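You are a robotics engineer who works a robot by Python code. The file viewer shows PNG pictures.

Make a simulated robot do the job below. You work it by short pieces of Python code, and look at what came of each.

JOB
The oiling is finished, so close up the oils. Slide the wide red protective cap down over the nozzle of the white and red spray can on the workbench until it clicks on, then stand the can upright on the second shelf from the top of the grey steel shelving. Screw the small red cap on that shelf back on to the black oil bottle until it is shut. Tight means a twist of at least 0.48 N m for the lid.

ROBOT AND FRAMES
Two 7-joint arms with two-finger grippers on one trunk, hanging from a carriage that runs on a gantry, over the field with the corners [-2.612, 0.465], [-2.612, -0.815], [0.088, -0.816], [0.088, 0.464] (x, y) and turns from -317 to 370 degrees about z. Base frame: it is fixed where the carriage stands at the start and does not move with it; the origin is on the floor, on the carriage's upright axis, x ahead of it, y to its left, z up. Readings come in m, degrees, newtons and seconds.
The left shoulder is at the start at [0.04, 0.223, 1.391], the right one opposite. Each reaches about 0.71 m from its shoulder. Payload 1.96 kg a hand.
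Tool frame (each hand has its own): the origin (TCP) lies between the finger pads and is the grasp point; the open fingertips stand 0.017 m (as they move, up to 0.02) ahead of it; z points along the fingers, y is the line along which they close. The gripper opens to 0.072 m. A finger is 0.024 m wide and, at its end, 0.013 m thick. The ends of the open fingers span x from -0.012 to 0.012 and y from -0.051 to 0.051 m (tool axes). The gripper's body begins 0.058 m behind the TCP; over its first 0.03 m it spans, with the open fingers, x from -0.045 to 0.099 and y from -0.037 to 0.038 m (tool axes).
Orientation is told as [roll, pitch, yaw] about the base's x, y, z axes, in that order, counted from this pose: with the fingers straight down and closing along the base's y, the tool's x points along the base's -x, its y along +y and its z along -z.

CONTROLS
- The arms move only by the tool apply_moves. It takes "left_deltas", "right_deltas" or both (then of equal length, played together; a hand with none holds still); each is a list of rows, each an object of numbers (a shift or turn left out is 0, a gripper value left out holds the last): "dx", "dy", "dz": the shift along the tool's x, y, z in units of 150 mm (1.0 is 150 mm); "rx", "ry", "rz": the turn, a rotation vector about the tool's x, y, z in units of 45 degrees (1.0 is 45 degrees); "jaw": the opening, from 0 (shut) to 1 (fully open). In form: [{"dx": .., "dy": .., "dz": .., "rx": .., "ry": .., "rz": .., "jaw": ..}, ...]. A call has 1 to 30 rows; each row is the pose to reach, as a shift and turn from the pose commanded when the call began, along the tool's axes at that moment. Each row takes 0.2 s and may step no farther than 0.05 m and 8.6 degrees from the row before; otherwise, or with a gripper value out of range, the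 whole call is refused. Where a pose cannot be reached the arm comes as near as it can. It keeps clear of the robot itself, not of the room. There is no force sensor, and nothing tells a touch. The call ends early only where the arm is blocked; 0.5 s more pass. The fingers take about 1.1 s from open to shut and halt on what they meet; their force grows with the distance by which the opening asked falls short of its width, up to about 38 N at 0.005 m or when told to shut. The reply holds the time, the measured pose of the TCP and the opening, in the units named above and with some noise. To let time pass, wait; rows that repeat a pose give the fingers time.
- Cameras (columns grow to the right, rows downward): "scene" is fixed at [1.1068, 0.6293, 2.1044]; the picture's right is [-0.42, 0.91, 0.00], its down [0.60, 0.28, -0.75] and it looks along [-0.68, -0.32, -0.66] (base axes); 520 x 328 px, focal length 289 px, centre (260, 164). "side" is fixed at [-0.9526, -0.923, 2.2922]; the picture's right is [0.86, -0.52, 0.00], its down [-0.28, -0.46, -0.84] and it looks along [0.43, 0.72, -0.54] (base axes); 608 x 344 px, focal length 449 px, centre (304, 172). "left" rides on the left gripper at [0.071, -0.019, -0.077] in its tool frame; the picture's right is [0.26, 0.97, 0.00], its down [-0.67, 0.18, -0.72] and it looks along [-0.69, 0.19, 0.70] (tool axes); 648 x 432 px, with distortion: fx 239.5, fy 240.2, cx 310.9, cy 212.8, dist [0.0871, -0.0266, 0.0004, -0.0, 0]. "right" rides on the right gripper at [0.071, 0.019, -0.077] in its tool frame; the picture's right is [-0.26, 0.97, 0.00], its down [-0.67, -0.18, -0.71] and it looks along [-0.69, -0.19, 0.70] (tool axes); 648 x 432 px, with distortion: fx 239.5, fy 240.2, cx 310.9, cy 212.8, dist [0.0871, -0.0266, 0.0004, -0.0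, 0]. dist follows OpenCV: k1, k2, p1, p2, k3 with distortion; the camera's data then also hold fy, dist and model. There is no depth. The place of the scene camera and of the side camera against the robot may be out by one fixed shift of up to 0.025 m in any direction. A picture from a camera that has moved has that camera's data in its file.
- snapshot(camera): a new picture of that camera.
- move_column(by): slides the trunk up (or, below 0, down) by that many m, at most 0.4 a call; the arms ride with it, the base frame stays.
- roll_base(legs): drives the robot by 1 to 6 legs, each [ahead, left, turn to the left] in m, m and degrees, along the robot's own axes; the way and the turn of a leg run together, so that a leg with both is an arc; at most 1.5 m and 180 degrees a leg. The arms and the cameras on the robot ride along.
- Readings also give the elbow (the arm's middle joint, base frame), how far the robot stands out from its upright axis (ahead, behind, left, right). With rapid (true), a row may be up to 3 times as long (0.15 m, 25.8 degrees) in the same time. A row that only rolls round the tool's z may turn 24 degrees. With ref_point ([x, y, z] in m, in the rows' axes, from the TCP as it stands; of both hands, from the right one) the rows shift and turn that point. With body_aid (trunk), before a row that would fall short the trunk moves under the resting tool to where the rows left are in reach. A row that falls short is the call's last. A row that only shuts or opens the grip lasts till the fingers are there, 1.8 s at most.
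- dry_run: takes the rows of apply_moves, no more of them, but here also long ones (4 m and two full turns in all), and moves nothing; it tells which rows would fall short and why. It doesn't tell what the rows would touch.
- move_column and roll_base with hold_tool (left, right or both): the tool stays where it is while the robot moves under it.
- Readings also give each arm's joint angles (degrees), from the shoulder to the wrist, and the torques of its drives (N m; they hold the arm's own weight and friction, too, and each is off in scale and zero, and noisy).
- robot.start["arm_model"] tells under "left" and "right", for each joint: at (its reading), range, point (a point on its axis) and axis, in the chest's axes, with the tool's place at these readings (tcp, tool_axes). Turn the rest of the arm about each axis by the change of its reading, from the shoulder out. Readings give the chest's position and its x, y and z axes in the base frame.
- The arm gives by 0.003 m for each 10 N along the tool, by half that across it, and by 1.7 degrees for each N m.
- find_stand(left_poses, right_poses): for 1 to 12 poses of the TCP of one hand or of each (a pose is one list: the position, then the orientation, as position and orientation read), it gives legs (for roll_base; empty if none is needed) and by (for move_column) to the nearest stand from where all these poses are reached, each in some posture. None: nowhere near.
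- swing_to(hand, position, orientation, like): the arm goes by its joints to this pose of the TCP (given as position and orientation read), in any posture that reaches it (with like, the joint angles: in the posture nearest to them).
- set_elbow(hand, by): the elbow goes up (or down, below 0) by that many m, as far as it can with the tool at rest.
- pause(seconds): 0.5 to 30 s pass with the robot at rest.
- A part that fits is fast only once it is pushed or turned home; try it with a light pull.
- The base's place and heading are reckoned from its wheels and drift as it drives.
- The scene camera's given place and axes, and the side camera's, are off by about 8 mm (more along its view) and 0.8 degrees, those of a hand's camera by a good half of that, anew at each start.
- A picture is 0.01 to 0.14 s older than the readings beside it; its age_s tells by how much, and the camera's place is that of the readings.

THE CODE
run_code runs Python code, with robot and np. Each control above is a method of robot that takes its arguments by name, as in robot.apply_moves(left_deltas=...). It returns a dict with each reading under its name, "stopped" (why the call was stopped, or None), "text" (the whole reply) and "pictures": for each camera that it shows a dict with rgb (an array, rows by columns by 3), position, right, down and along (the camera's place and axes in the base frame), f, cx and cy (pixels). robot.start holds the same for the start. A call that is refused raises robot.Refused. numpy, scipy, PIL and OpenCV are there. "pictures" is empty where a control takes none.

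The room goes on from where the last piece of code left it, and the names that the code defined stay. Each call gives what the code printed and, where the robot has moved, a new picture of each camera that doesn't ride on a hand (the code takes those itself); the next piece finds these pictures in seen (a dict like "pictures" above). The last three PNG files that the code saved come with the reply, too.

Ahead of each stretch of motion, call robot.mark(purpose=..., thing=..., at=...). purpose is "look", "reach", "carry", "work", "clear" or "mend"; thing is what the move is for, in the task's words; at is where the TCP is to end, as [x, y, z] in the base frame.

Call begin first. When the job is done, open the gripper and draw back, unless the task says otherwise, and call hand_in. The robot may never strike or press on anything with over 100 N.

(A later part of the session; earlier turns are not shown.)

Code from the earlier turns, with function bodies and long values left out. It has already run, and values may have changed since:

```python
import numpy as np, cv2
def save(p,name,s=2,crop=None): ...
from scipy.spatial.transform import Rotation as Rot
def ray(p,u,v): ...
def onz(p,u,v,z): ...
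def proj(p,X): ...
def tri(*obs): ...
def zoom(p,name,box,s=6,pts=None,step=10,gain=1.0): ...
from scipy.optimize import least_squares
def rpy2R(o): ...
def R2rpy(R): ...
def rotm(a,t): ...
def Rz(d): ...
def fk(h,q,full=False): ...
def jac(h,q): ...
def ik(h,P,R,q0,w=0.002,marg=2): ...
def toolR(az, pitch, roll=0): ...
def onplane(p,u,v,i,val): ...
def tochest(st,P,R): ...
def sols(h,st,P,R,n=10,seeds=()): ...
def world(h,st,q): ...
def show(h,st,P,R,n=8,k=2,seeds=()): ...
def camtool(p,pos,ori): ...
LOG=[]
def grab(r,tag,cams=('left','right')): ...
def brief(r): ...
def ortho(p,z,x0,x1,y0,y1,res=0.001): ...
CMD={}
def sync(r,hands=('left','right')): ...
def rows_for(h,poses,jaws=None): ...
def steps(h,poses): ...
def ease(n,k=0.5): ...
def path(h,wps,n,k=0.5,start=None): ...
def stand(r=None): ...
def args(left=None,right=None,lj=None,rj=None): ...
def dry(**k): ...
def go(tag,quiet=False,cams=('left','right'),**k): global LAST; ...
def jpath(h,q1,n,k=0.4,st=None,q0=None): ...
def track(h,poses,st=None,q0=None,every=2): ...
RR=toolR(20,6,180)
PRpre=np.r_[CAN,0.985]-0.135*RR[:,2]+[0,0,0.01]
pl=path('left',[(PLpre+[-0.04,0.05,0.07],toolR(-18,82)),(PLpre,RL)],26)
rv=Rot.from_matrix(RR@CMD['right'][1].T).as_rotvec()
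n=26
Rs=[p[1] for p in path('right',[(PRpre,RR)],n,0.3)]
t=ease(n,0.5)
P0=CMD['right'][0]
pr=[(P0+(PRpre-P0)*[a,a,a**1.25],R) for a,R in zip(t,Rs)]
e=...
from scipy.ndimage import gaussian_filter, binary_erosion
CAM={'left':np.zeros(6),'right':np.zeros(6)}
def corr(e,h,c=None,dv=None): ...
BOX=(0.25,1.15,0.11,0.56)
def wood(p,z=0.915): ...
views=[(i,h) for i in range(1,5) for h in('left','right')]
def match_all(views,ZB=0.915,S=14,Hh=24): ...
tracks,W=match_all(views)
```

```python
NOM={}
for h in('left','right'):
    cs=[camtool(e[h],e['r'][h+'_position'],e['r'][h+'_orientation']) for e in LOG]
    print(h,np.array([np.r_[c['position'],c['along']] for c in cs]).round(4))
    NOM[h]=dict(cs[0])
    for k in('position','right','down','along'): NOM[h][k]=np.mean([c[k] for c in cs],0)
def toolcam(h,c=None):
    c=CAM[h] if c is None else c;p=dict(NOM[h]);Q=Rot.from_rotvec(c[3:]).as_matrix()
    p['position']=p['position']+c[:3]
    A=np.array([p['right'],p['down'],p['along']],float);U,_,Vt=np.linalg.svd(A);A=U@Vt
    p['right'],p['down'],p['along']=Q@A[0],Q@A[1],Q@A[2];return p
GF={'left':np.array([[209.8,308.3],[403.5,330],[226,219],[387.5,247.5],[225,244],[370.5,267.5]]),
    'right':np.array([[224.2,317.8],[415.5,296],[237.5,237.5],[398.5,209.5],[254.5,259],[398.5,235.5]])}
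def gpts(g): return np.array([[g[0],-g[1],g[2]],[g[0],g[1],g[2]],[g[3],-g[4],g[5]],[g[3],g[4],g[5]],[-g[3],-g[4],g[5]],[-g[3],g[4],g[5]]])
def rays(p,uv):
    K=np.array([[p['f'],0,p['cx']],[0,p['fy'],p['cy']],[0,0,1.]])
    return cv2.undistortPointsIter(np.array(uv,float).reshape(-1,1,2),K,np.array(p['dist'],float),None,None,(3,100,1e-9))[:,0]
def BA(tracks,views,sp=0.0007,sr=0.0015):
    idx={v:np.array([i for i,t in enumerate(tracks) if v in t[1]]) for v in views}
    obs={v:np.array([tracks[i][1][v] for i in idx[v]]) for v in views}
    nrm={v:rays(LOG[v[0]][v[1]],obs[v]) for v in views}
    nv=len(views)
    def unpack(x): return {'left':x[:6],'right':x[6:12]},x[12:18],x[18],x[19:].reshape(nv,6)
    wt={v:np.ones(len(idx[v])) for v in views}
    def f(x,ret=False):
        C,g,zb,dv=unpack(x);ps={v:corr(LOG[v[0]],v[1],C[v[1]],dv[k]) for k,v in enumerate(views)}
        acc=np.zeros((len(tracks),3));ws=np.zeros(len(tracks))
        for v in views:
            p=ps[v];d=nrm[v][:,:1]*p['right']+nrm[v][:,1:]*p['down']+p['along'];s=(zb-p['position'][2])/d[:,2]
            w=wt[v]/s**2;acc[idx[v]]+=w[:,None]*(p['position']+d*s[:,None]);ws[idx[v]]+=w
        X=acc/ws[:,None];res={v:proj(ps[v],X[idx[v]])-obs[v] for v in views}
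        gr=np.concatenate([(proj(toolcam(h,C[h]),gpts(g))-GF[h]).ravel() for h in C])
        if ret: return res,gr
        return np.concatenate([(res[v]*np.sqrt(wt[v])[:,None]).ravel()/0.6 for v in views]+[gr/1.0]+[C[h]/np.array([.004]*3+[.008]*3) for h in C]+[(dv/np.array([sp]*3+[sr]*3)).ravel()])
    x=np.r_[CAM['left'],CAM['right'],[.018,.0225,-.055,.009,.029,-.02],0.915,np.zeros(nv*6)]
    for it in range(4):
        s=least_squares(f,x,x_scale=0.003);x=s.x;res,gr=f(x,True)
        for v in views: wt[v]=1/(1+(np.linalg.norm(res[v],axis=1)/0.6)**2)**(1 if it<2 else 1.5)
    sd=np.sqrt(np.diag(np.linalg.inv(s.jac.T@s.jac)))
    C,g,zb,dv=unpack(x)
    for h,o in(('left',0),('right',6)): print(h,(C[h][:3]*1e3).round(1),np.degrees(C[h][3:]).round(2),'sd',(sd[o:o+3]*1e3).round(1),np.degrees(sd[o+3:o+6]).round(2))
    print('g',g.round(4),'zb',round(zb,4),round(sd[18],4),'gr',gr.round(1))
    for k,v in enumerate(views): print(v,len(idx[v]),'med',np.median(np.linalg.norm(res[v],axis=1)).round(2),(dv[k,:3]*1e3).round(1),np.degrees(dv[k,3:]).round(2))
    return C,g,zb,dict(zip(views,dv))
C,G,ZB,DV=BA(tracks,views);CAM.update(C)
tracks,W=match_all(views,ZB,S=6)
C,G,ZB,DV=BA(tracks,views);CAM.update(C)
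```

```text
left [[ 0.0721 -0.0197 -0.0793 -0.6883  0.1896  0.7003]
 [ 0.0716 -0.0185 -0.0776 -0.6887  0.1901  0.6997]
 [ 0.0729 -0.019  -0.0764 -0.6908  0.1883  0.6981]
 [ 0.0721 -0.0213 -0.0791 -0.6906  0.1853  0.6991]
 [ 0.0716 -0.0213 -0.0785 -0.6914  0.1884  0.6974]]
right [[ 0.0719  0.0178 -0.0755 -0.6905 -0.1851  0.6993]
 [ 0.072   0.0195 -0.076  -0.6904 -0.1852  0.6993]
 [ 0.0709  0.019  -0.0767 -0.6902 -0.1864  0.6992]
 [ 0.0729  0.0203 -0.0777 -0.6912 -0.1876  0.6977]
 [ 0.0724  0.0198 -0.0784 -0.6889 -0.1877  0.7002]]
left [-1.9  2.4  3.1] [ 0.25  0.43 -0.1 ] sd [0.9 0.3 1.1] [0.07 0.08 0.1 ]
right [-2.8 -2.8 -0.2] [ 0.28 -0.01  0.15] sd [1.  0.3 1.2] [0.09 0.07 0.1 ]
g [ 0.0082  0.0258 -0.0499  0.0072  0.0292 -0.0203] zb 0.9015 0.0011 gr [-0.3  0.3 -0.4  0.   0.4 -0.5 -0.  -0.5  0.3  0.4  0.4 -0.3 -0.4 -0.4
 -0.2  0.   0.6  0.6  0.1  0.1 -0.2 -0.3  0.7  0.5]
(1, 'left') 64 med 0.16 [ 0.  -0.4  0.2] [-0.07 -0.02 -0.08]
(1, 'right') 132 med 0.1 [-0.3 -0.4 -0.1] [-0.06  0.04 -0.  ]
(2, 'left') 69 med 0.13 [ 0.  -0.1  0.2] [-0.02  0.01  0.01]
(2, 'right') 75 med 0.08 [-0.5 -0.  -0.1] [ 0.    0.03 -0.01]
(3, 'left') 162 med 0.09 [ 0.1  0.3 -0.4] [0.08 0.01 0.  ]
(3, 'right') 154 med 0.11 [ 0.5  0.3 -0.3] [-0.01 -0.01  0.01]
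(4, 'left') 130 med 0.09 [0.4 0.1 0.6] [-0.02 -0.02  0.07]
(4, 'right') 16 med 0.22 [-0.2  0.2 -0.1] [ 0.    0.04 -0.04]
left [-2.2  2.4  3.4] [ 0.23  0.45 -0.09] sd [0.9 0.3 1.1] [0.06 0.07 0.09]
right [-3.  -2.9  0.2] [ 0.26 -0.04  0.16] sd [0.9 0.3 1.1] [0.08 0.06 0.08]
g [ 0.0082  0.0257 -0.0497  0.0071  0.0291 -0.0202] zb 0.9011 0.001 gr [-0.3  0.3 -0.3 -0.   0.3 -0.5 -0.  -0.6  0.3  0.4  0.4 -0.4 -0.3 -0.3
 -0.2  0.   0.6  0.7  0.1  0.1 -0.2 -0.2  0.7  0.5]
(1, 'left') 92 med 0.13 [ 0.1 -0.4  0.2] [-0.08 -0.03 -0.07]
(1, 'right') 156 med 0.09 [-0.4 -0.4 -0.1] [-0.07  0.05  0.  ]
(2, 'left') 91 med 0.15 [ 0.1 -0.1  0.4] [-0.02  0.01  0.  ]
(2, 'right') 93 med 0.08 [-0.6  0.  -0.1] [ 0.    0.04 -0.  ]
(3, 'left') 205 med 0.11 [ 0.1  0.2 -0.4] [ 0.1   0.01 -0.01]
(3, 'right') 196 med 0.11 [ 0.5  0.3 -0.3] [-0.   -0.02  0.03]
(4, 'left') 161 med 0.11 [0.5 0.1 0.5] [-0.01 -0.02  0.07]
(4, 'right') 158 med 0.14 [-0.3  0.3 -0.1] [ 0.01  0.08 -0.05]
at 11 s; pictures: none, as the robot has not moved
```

```python
from scipy.ndimage import map_coordinates
# symmetric nominal mount
M=np.diag([1,-1,1.])
al=(NOM['left']['along']+M@NOM['right']['along'])/2;dn=(NOM['left']['down']+M@NOM['right']['down'])/2
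al/=np.linalg.norm(al);dn-=al*(al@dn);dn/=np.linalg.norm(dn);rt=np.cross(dn,al)
NOM['left'].update(position=np.array([0.0714,-0.0194,-0.0774]),along=al,down=dn,right=rt)
NOM['right'].update(position=np.array([0.0714,0.0194,-0.0774]),along=M@al,down=M@dn,right=-M@rt)
C,G,ZB,DV=BA(tracks,views);CAM.update(C)
def tcp_of(e,h):
    p=e[h];A=np.array([p['right'],p['down'],p['along']],float).T;N=NOM[h];B=np.array([N['right'],N['down'],N['along']]).T
    U,_,Vt=np.linalg.svd(A@B.T);R=U@Vt
    return np.array(p['position'])-R@N['position'],R
for i in (2,3,4):
    for h in('left','right'): print(i,h,tcp_of(LOG[i],h)[0].round(4),LOG[i]['r'][h+'_position'],LOG[i].get('cmd',{h:[0]})[h][0])
def redness(im):
    f=im.astype(float);return (f[...,0]-f[...,1])/(f[...,0]+f[...,1]+20)
def red_edge(p,seed,thr=0.36,bad=None):
    Rn=redness(p['rgb']);m=(Rn>thr).astype(np.uint8)
    n,lab=cv2.connectedComponents(m);k=lab[int(round(seed[1])),int(round(seed[0]))]
    m=(lab==k).astype(np.uint8);c=max(cv2.findContours(m,cv2.RETR_EXTERNAL,cv2.CHAIN_APPROX_NONE)[0],key=len)[:,0].astype(float)
    sm=gaussian_filter(m.astype(float),2);gy,gx=np.gradient(sm);out=[];f=p['rgb'].astype(float)
    for u,v in c:
        nn=-np.array([gx[int(v),int(u)],gy[int(v),int(u)]]);nn/=np.linalg.norm(nn)+1e-9
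        t=np.arange(-3,4.01,0.25);pr=np.stack([map_coordinates(f[...,j],[v+t*nn[1],u+t*nn[0]],order=1) for j in range(3)],1)
        a,b=pr[:3].mean(0),pr[-3:].mean(0);d=b-a
        if np.linalg.norm(d)<25: continue
        s=(pr-a)@d/(d@d);j=np.argmax(s>0.5)
        if j==0: continue
        tt=t[j-1]+0.25*(0.5-s[j-1])/(s[j]-s[j-1]);out.append([u+tt*nn[0],v+tt*nn[1],*nn,*b])
    return np.array(out)
TH=np.linspace(0,2*np.pi,120,endpoint=False)
def solid(c,ax,prof):
    ax=np.array(ax,float);ax/=np.linalg.norm(ax);a=np.cross(ax,[0.3,1,0.1]);a/=np.linalg.norm(a);b=np.cross(ax,a)
    return np.concatenate([c+ax*h+r*(np.outer(np.cos(TH),a)+np.outer(np.sin(TH),b)) for h,r in prof])
from scipy.spatial import ConvexHull
def sil(p,X,uv):
    K=rays(p,uv);D=X-p['position'];q=np.stack([D@p['right'],D@p['down']],1)/(D@p['along'])[:,None]
    eq=ConvexHull(q).equations;return (K@eq[:,:2].T+eq[:,2]).max(1)*p['f']
def capprof(r,H,f,r2=None):
    r2=r if r2 is None else r2
    return [(0,r)]+[(H-f+f*np.sin(a),r2-f+f*np.cos(a)) for a in np.linspace(0,np.pi/2,4)]
obs=[]
for v in [(2,'left'),(2,'right'),(3,'left'),(3,'right'),(4,'left'),(1,'left'),(1,'right')]:
    p=corr(LOG[v[0]],v[1],dv=DV[v]);E=red_edge(p,proj(p,[0.648,0.278,0.945])[0]);E=E[E[:,4]>70];obs.append((p,E[:,:2]))
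def f(x): return np.concatenate([sil(p,solid(np.array([x[0],x[1],ZB]),[0,0,1],capprof(x[2],x[3],x[4],x[5])),uv) for p,uv in obs])
s=least_squares(f,[.648,.278,.03,.048,.003,.03],loss='soft_l1',f_scale=0.3,x_scale=.001);print('cap',s.x.round(4),np.median(np.abs(s.fun)));CAPFIT=s.x
p=obs[4][0];zoom(p,'a.png',(255,40,360,165),8,pts=proj(p,solid(np.array([*s.x[:2],ZB]),[0,0,1],capprof(*s.x[2:]))[[*range(120),*range(480,600)]]))
zoom(LOG[4]['right'],'b.png',(260,0,390,190),6)
zoom(LOG[3]['right'],'c.png',(440,120,560,220),9)
```

```text
left [-2.  2.  2.] [ 0.19  0.48 -0.08] sd [0.9 0.3 1. ] [0.06 0.07 0.09]
right [-2.7 -3.   0. ] [ 0.24 -0.04  0.18] sd [0.9 0.3 1.1] [0.08 0.06 0.08]
g [ 0.0081  0.0256 -0.0504  0.0071  0.029  -0.0211] zb 0.902 0.001 gr [-0.5  0.4 -0.1  0.1  0.2 -0.5  0.1 -0.6  0.2  0.4  0.5 -0.3 -0.1 -0.5
 -0.4 -0.   0.8  0.6  0.   0.1 -0.1 -0.3  0.7  0.5]
(1, 'left') 92 med 0.13 [ 0.1 -0.4  0.1] [-0.08 -0.03 -0.07]
(1, 'right') 156 med 0.09 [-0.3 -0.4 -0.1] [-0.07  0.03  0.01]
(2, 'left') 91 med 0.14 [ 0.1 -0.   0.3] [-0.01  0.01  0.  ]
(2, 'right') 93 med 0.09 [-0.5  0.   0. ] [0.   0.01 0.  ]
(3, 'left') 205 med 0.12 [ 0.2  0.2 -0.6] [ 0.1   0.02 -0.01]
(3, 'right') 196 med 0.11 [ 0.4  0.1 -0. ] [ 0.01 -0.03  0.04]
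(4, 'left') 161 med 0.11 [0.6 0.1 0.1] [-0.02 -0.01  0.07]
(4, 'right') 158 med 0.14 [-0.6  0.4  0.1] [ 0.03  0.08 -0.04]
2 left [0.4212 0.553  1.2226] [0.4226, 0.5525, 1.2235] 0
2 right [0.3364 0.2181 1.2017] [0.3359, 0.2184, 1.2024] 0
3 left [0.5568 0.3733 1.1476] [0.5581, 0.3751, 1.146] [0.55927787 0.37466657 1.14854416]
3 right [0.5115 0.169  1.1   ] [0.5114, 0.1685, 1.0984] [0.51295595 0.16974715 1.10069403]
4 left [0.6261 0.2864 1.0459] [0.6271, 0.2879, 1.0447] [0.62897752 0.28687033 1.04797899]
4 right [0.6313 0.1376 1.007 ] [0.6318, 0.1382, 1.0058] [0.63183644 0.13708022 1.00911134]
cap [0.656  0.2734 0.0316 0.0448 0.0037 0.0316] 0.20660987927576788
at 11 s; pictures: a.png, b.png, c.png
```

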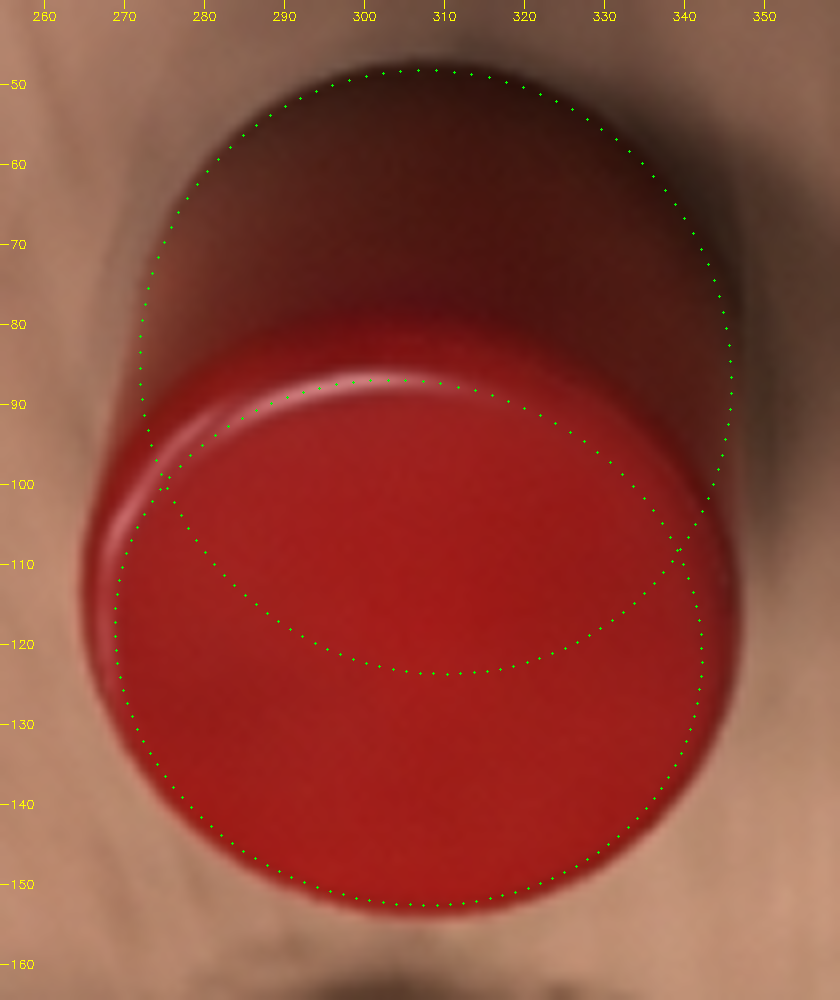

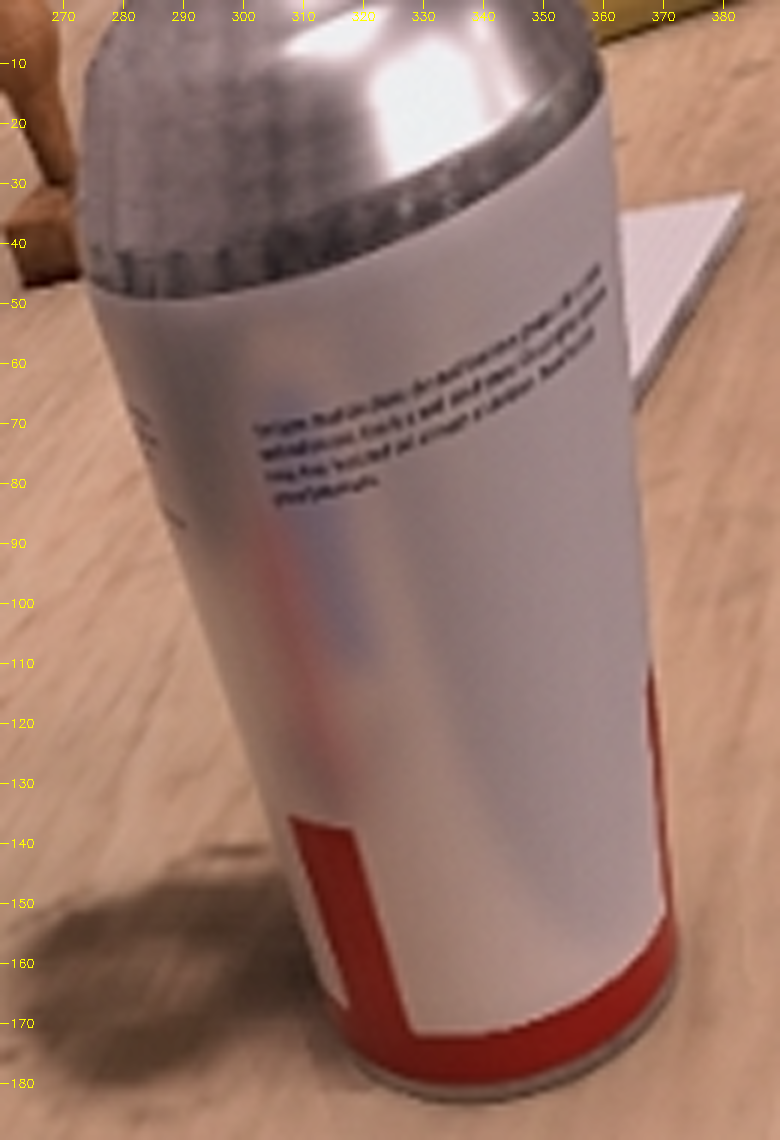

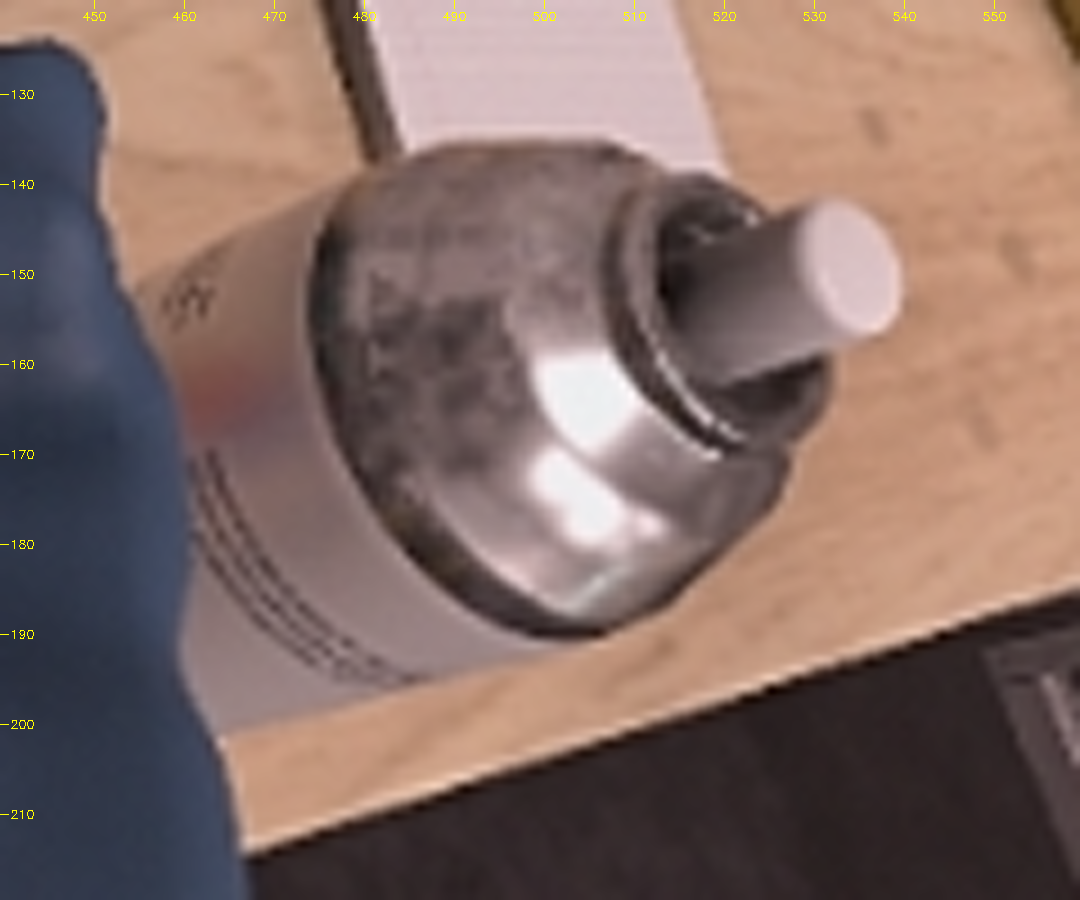

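```python
V=lambda i,h: corr(LOG[i],h,dv=DV.get((i,h)))
def circ_d(p,c,r,uv,ax=(0,0,1)):
    q=proj(p,solid(np.array(c,float),ax,[(0,r)]));a=q;b=np.roll(q,-1,0);out=[]
    for u in np.array(uv,float):
        t=np.clip(((u-a)*(b-a)).sum(1)/((b-a)**2).sum(1),0,1);d=u-(a+t[:,None]*(b-a));k=np.argmin((d**2).sum(1))
        e=(b-a)[k];out.append((e[0]*d[k,1]-e[1]*d[k,0])/np.linalg.norm(e))
    return np.array(out)
R4,R3,L4=V(4,'right'),V(3,'right'),V(4,'left')
def f(x):
    cx,cy,r,h1,h2,hn=x;c=lambda h:np.array([cx,cy,ZB+h]);B=solid(c(0),[0,0,1],[(0,r),(h1,r)])
    return np.r_[circ_d(R4,c(h1),r,[(275,47.5),(285,49.5),(300,48.3),(315,44),(330,38),(345,28.8),(355,20.5),(360,14.5)]),
      sil(R4,B,[(363,45),(365.5,80),(368,110),(371.5,150),(281,65),(290,92),(300,121),(309,148)]),
      circ_d(R4,c(h2),r,[(330,171.8),(340,171.5),(352,167.5),(364,159.5)]),
      circ_d(R3,c(h1),r,[(474,152),(475,163),(480,174.5),(488,184.5),(497,189.8),(503,190.7),(476,144)]),
      circ_d(L4,c(h1),r,[(216,267.5),(230,267.7),(245,270.8),(258,277)]),sil(L4,B,[(277,192),(272,218),(266,258)]),
      circ_d(L4,c(h2),r,[(238,177.3),(257,179),(268,185.5)]),
      proj(R3,c(hn))[0]-[533.8,149.3],proj(V(2,'left'),c(hn))[0]-[9,245],proj(V(2,'right'),c(hn))[0]-[348.3,304.8]]
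s=least_squares(f,[.765,.18,.029,.12,.012,.16],x_scale=.001);print(s.x.round(4),s.fun.round(1));CANFIT=s.x
c0=np.array([*s.x[:2],ZB]);r=s.x[2]
zoom(R3,'a.png',(440,120,560,220),9,pts=proj(R3,solid(c0,[0,0,1],[(s.x[3],r),(s.x[3]+.005,r),(s.x[3]+.023,.0145),(s.x[5],.0075)])))
zoom(R4,'b.png',(260,0,390,190),6,pts=proj(R4,solid(c0,[0,0,1],[(0,r),(s.x[4],r),(s.x[3],r),(s.x[3]+.005,r)])))
```

```text
[0.7679 0.1784 0.0314 0.1253 0.0159 0.1593] [ 1.1  0.4  0.5  0.2  0.2 -0.5 -0.6  0.3  0.2  0.   0.1  0.2 -0.2 -0.2
 -0.4 -0.3  0.2  0.1 -0.5 -0.6 -0.2 -0.1 -0.3 -0.  -0.1 -0.  -0.2 -0.6
  0.   0.1 -0.2  0.1 -0.5  0.4  0.6  0.6 -0.4  0.1 -0.4 -0.1 -0.6  0.3
 -0.1]
at 11 s; pictures: a.png, b.png
```

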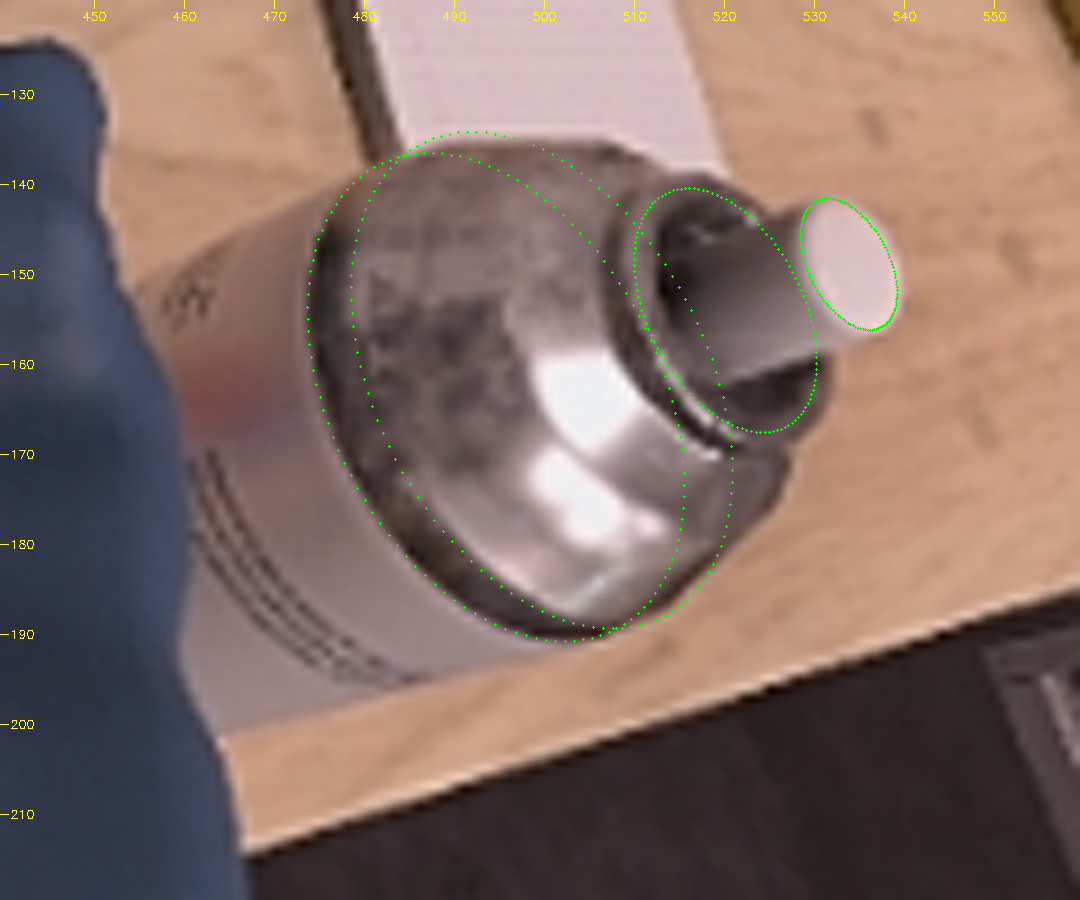

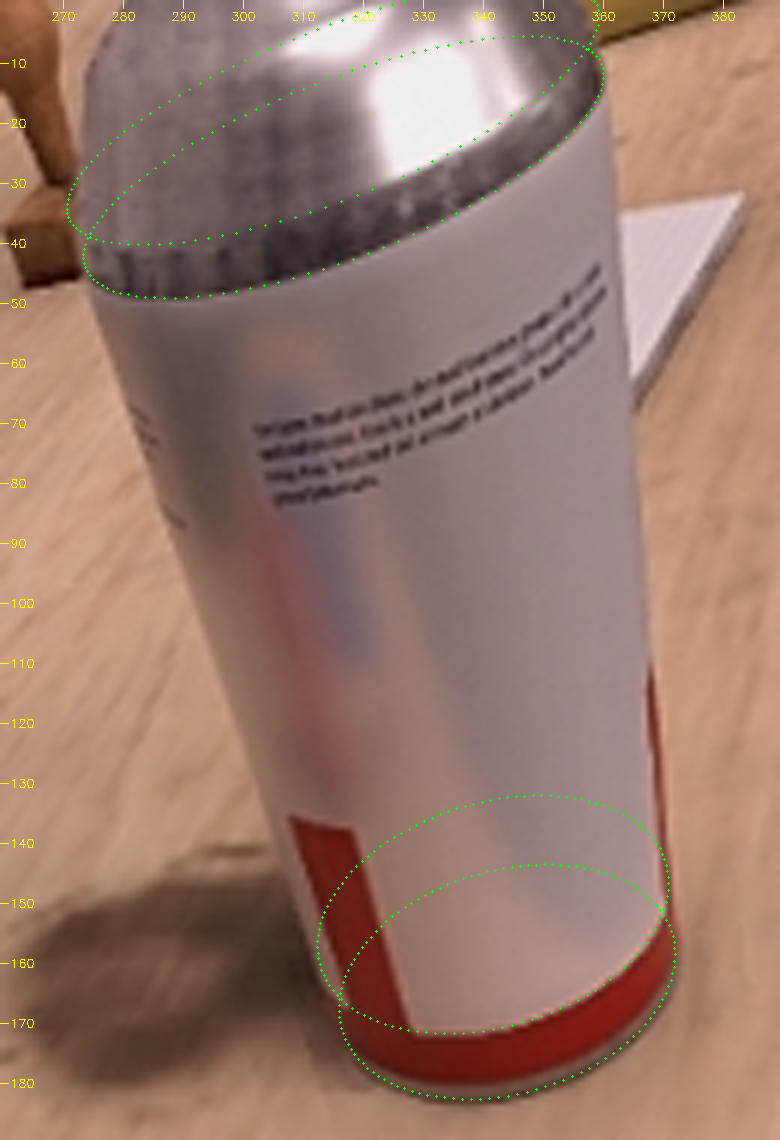

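```python
CAN=CANFIT[:2].copy();CAP=CAPFIT[:2].copy()
st=stand();print(st)
P3=V(3,'right');print('cloth',onz(P3,945-648,212,0.91).round(3),onz(P3,918-648,104,0.91).round(3))
RL=toolR(-25,79)
PLg=np.r_[CAP,ZB+0.0448-0.0037-0.008]
for pit,zz in ((6,0.072),(8,0.075),(10,0.078)):
    RRg=toolR(19,pit,180);PRg=np.r_[CAN,ZB+zz]-0.006*RRg[:,2]
    print(pit,zz);track('right',path('right',[(PRg,RRg)],4),every=9)
qL=track('left',path('left',[(PLg,RL)],4),every=9)
SPOT=np.array([0.628,0.262])
RLp=Rz(-40)@RL
track('left',path('left',[(PLg+[-0.03,0.04,0.10],Rz(-20)@RL),(np.r_[SPOT,ZB+0.21],RLp),(np.r_[SPOT,ZB+0.15],RLp)],12,start=(PLg,RL)),q0=qL)
```

```text
(0.0861, 0.1706, np.float64(0.08021403891183722), 1.1607)
cloth [0.572 0.191 0.91 ] [0.577 0.339 0.91 ]
6 0.072
0 [0.658 0.145 1.002] z [ 0.94  0.34 -0.1 ] q [ 70.  26.  84.  88. -23.  41.  72.] el [ 0.36 -0.14  1.07] wr [0.5  0.09 1.02] 
3 [0.762 0.177 0.975] z [ 0.94  0.32 -0.1 ] q [ 69.  -6.  88.  26. -15.  12.  82.] el [0.37 0.   1.07] wr [0.6  0.12 0.99] 
8 0.075
0 [0.658 0.145 1.003] z [ 0.94  0.34 -0.11] q [ 70.  26.  84.  89. -22.  41.  72.] el [ 0.36 -0.14  1.07] wr [0.5  0.09 1.02] 
3 [0.762 0.177 0.978] z [ 0.94  0.32 -0.14] q [ 70.  -3.  89.  30. -11.  15.  82.] el [ 0.37 -0.01  1.07] wr [0.6  0.12 1.  ] 
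10 0.078
0 [0.658 0.145 1.004] z [ 0.93  0.34 -0.12] q [ 70.  26.  85.  89. -21.  42.  72.] el [ 0.36 -0.14  1.07] wr [0.5  0.09 1.02] 
3 [0.762 0.177 0.981] z [ 0.93  0.32 -0.17] q [71. -2. 90. 33. -8. 16. 81.] el [ 0.37 -0.01  1.08] wr [0.6  0.12 1.01] 
0 [0.634 0.284 1.026] z [ 0.17 -0.08 -0.98] q [121. -15. -18.  52. -45. -50.  20.] el [0.36 0.33 1.27] wr [0.6 0.3 1.2] 
3 [0.656 0.273 0.935] z [ 0.17 -0.08 -0.98] q [103. -13. -17.  36. -35. -50.  17.] el [0.38 0.34 1.19] wr [0.63 0.29 1.1 ] 
0 [0.65  0.283 0.949] z [ 0.17 -0.09 -0.98] q [107. -14. -19.  42. -39. -47.  15.] el [0.38 0.34 1.21] wr [0.62 0.3  1.12] 
2 [0.635 0.304 0.988] z [ 0.16 -0.11 -0.98] q [116. -13. -23.  51. -47. -45.   9.] el [0.37 0.34 1.25] wr [0.61 0.32 1.16] 
4 [0.626 0.313 1.034] z [ 0.14 -0.13 -0.98] q [121. -11. -22.  51. -55. -49.   4.] el [0.36 0.36 1.27] wr [0.6  0.34 1.2 ] 
6 [0.627 0.286 1.087] z [ 0.11 -0.16 -0.98] q [121.  -6.  -8.  39. -54. -67.  -2.] el [0.36 0.37 1.27] wr [0.61 0.31 1.26] 
8 [0.628 0.262 1.112] z [ 0.08 -0.17 -0.98] q [118.  -5.   5.  29. -45. -80. -13.] el [0.37 0.37 1.26] wr [0.61 0.29 1.28] 
10 [0.628 0.262 1.074] z [ 0.08 -0.17 -0.98] q [117.  -7.  -3.  34. -51. -70. -10.] el [0.37 0.36 1.25] wr [0.61 0.29 1.24] 
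11 [0.628 0.262 1.052] z [ 0.08 -0.17 -0.98] q [116.  -8.  -7.  36. -52. -65. -10.] el [0.37 0.36 1.25] wr [0.61 0.29 1.22]
at 11 s; pictures: none, as the robot has not moved
```

```python
def synccam(hands=('left','right'),e=None):
    e=e or LOG[-1]
    for h in hands: CMD[h]=tcp_of(e,h)
synccam()
PLg=np.r_[CAP,ZB+0.037]
RRg=toolR(19,8,180);PRg=np.r_[CAN,ZB+0.075]-0.006*RRg[:,2]
pl=path('left',[(PLg-0.05*RL[:,2],RL),(PLg,RL)],10,0.8)
pr=path('right',[(PRg-0.06*RRg[:,2],RRg),(PRg,RRg)],10,0.8)
dry(left=pl,right=pr)
e=go('at',left=pl,right=pr)
for h,X in(('left',np.r_[CAP,ZB+0.0418]),('right',np.r_[CAN,ZB+0.075])):
    P,R=tcp_of(e,h);print(h,P.round(4),'thing in tool',(R.T@(X-P)).round(4))
pL=corr(e,'left');pR=corr(e,'right')
zoom(pL,'a.png',(140,20,470,350),3,step=20,pts=proj(pL,solid(np.r_[CAP,ZB],[0,0,1],capprof(*CAPFIT[2:]))[[*range(120),*range(480,600)]]))
zoom(pR,'b.png',(140,0,520,350),3,step=20,pts=proj(pR,solid(np.r_[CAN,ZB],[0,0,1],[(0,.0314),(.0159,.0314),(.1253,.0314)])))
```

```text
left 10 max step [0.016  0.0268]
right 10 max step [0.0201 0.6007]
every row is in reach
stopped : None
time : 13.5
left_position : [0.6574, 0.2719, 0.939]
left_orientation : [-0.2, -11.0, -25.0]
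left_finger_gap : 0.0721
left_joint angles : [102.5, -12.9, -15.4, 34.9, -34.3, -51.5, 15.9]
left_joint torques : [23.24, 0.05, -0.67, -4.31, 0.01, 0.34, -0.02]
left_elbow : [0.3812, 0.3408, 1.1933]
right_position : [0.7624, 0.174, 0.9778]
right_orientation : [1.0, 82.0, -160.1]
right_finger_gap : 0.072
right_joint angles : [70.4, -3.9, 87.9, 29.3, -11.4, 14.1, 82.8]
right_joint torques : [16.58, -3.13, 2.87, 1.76, -2.09, -0.26, 0.02]
right_elbow : [0.3714, -0.0064, 1.075]
robot x, y, heading : [0.0859, 0.1674, 0.1]
chest position : [0.0862, 0.1704, 1.1607]
left meas-cmd mm [ 1.4 -1.5  0. ] deg [-0.18  0.08 -0.04]
right meas-cmd mm [ 0.2 -2.5 -0. ] deg [-0.13 -0.05 -0.09]
left [0.6574 0.2721 0.9402] thing in tool [ 0.0011  0.0005 -0.0038]
right [0.7615 0.1758 0.9779] thing in tool [ 0.     -0.0005  0.0069]
at 13 s; pictures: scene, side, a.png, b.png
```

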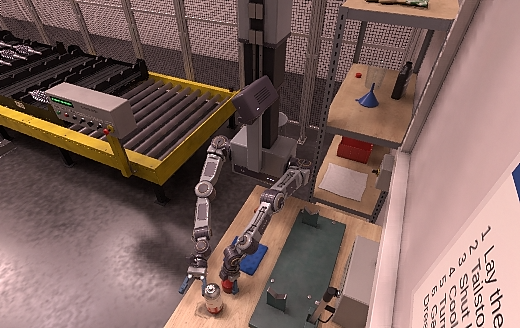

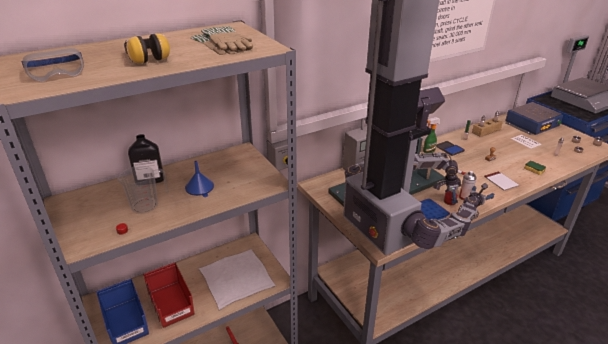

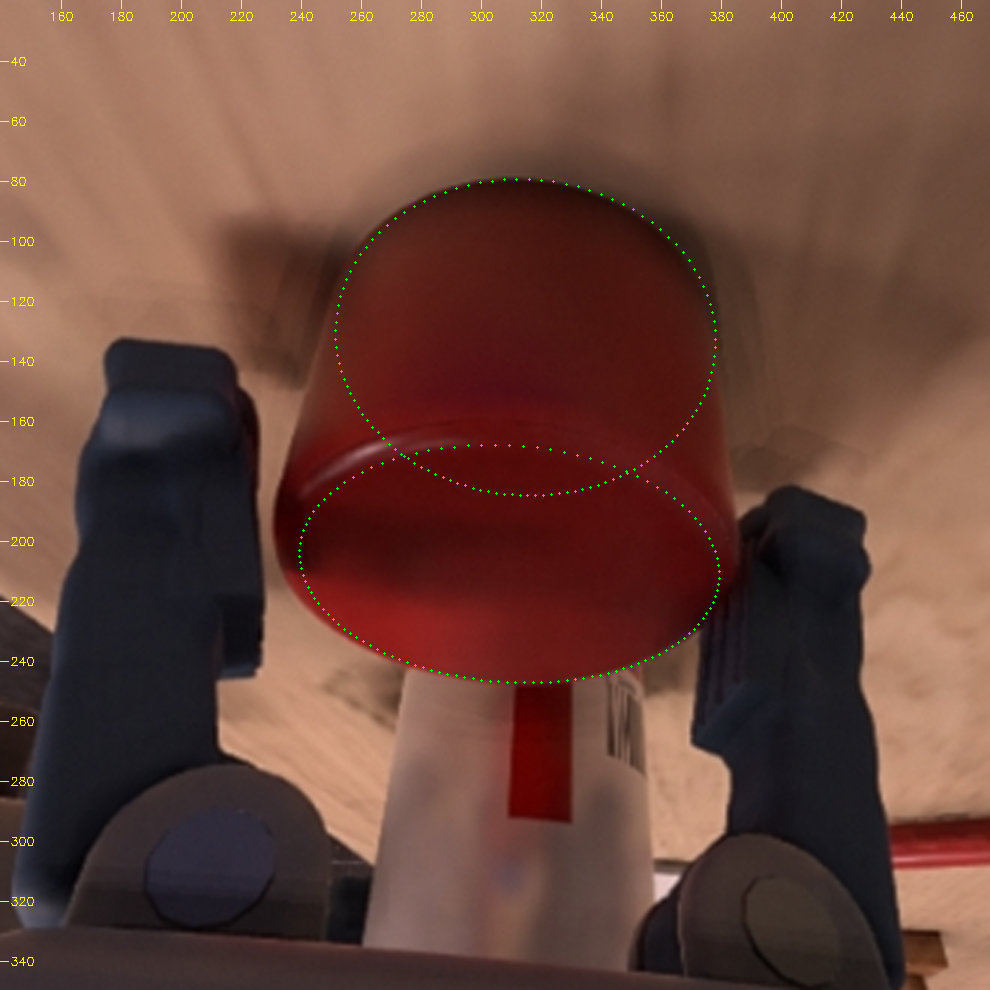

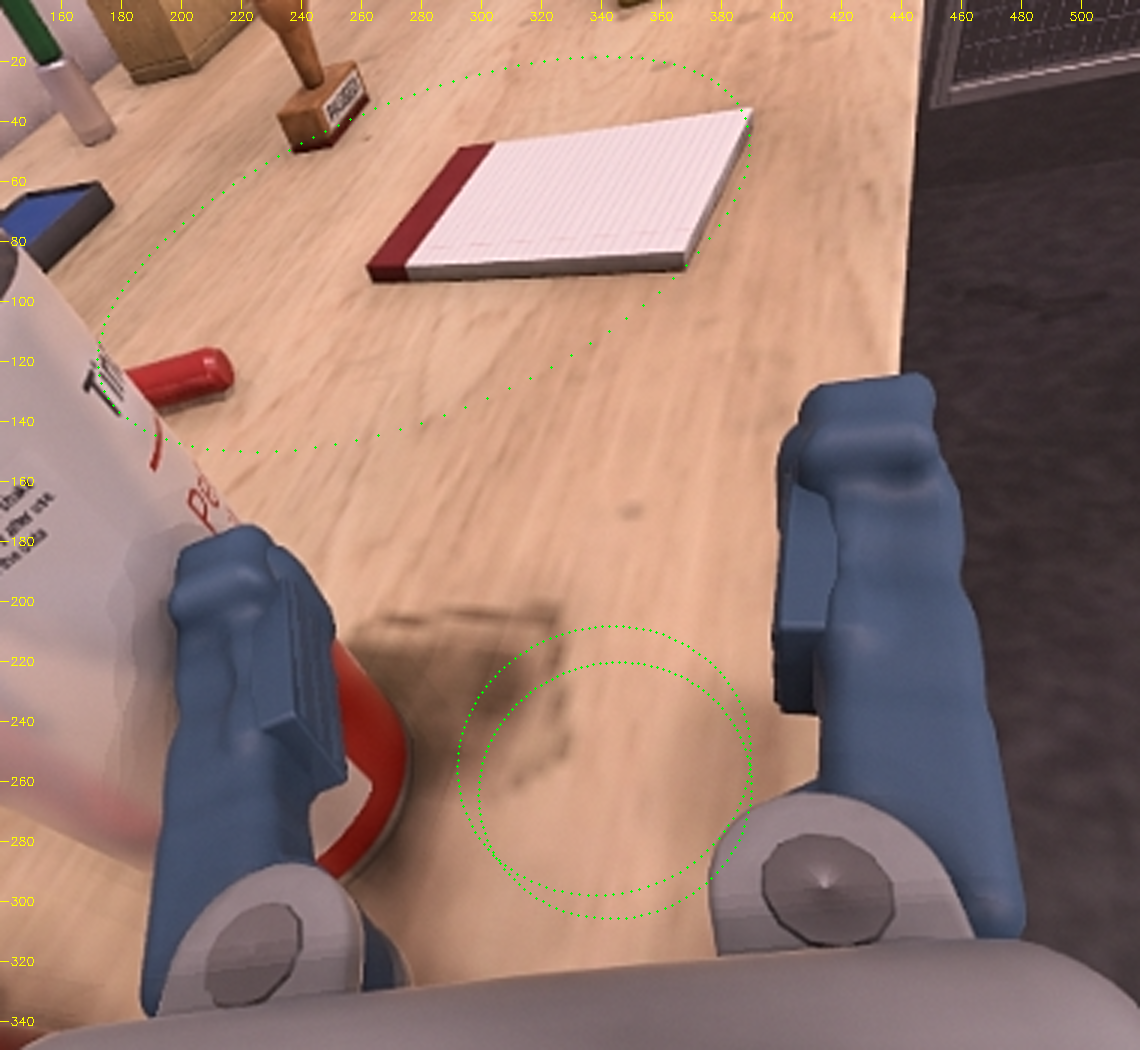

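```python
save(e['right'],'a.png',2);save(e['left'],'b.png',2)
a=cv2.resize(seen['scene']['rgb'][240:328,165:275],None,fx=7,fy=7,interpolation=cv2.INTER_CUBIC)
b=cv2.resize(seen['side']['rgb'][150:238,420:520],None,fx=7,fy=7,interpolation=cv2.INTER_CUBIC)
save(np.hstack([a,b]),'c.png',1)
print(np.array([p[0] for p in pr]).round(4));print(np.array([R2rpy(p[1]) for p in pr]).round(1))
```

```text
[[0.6364 0.1387 1.0052]
 [0.6465 0.141  1.0018]
 [0.6607 0.1445 0.9974]
 [0.6779 0.1491 0.9926]
 [0.6967 0.1544 0.9881]
 [0.7155 0.1601 0.9844]
 [0.7327 0.1658 0.9815]
 [0.747  0.1708 0.9795]
 [0.757  0.1746 0.9783]
 [0.7622 0.1765 0.9778]]
[[  -1.3   84.  -161.3]
 [  -1.1   83.7 -161.2]
 [  -0.8   83.3 -161.1]
 [  -0.5   82.8 -161.1]
 [  -0.2   82.3 -161. ]
 [   0.    82.  -161. ]
 [   0.    82.  -161. ]
 [   0.    82.  -161. ]
 [   0.    82.  -161. ]
 [   0.    82.  -161. ]]
at 13 s; pictures: a.png, b.png, c.png
```

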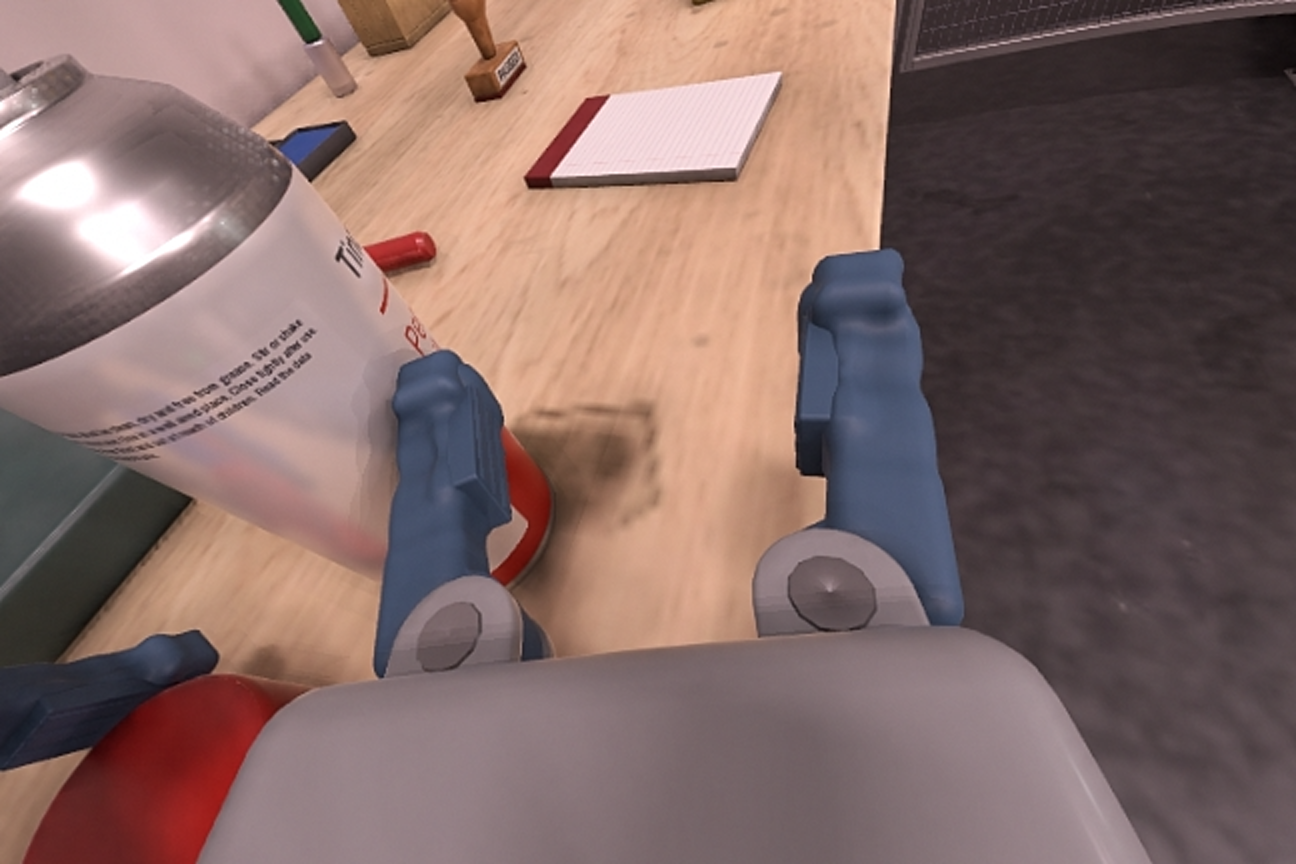

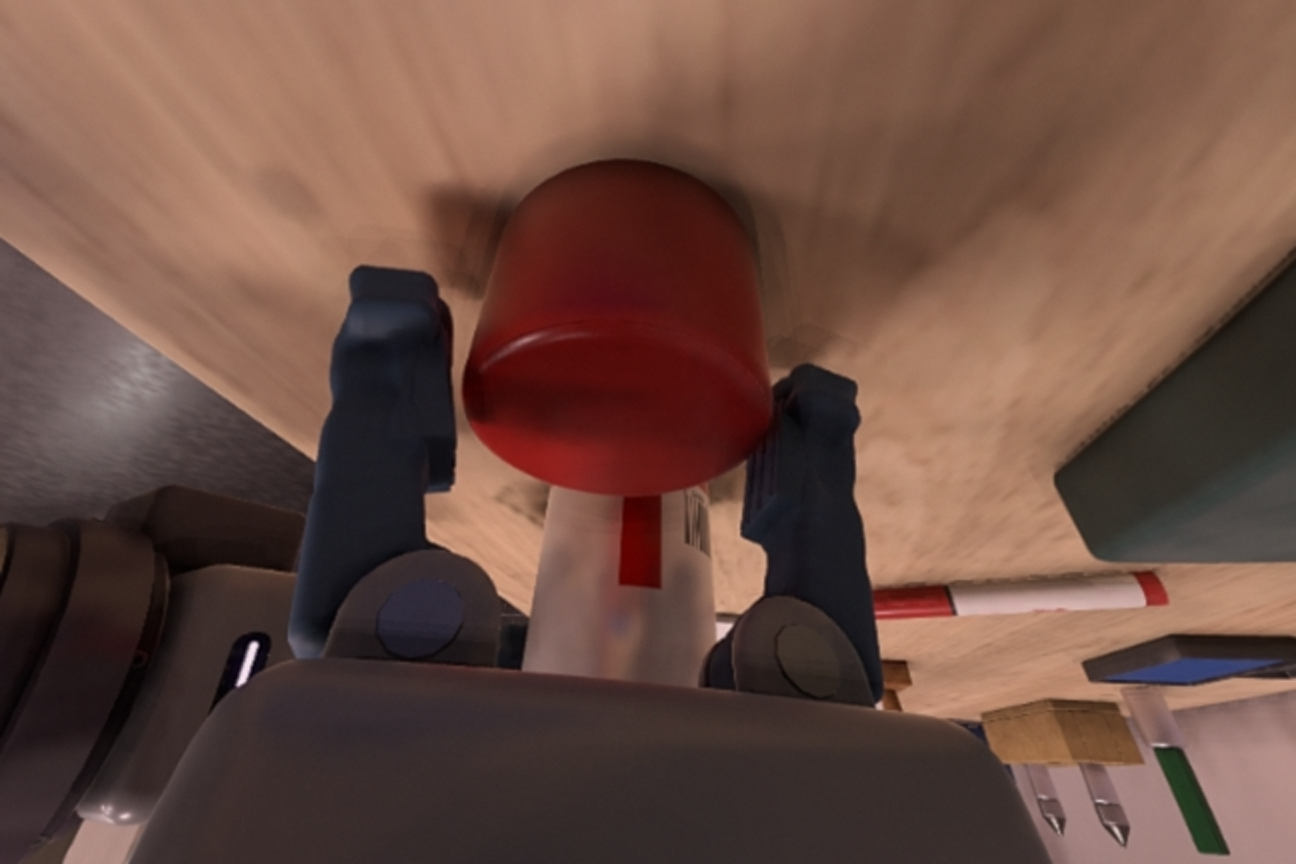

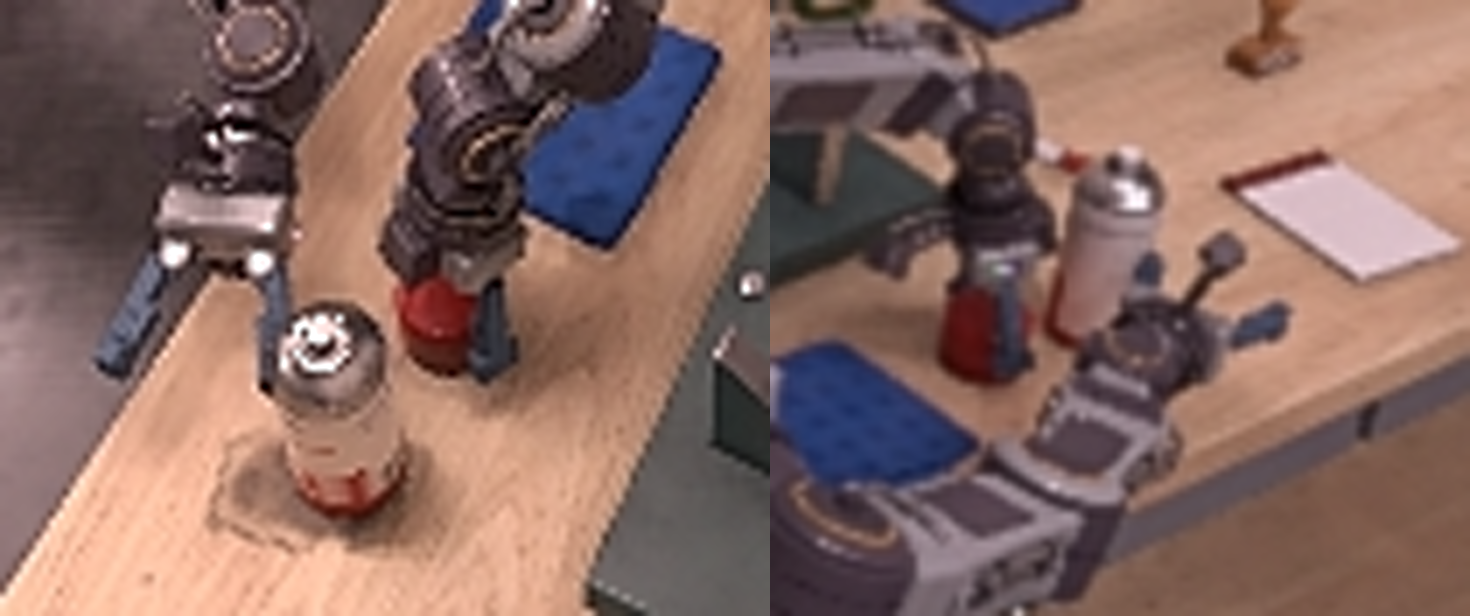

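```python
zoom(e['right'],'a.png',(0,0,300,310),4,step=20,gain=1.2)
zoom(e['left'],'b.png',(240,220,380,350),7,gain=1.6)
```

```text
at 13 s; pictures: a.png, b.png
```

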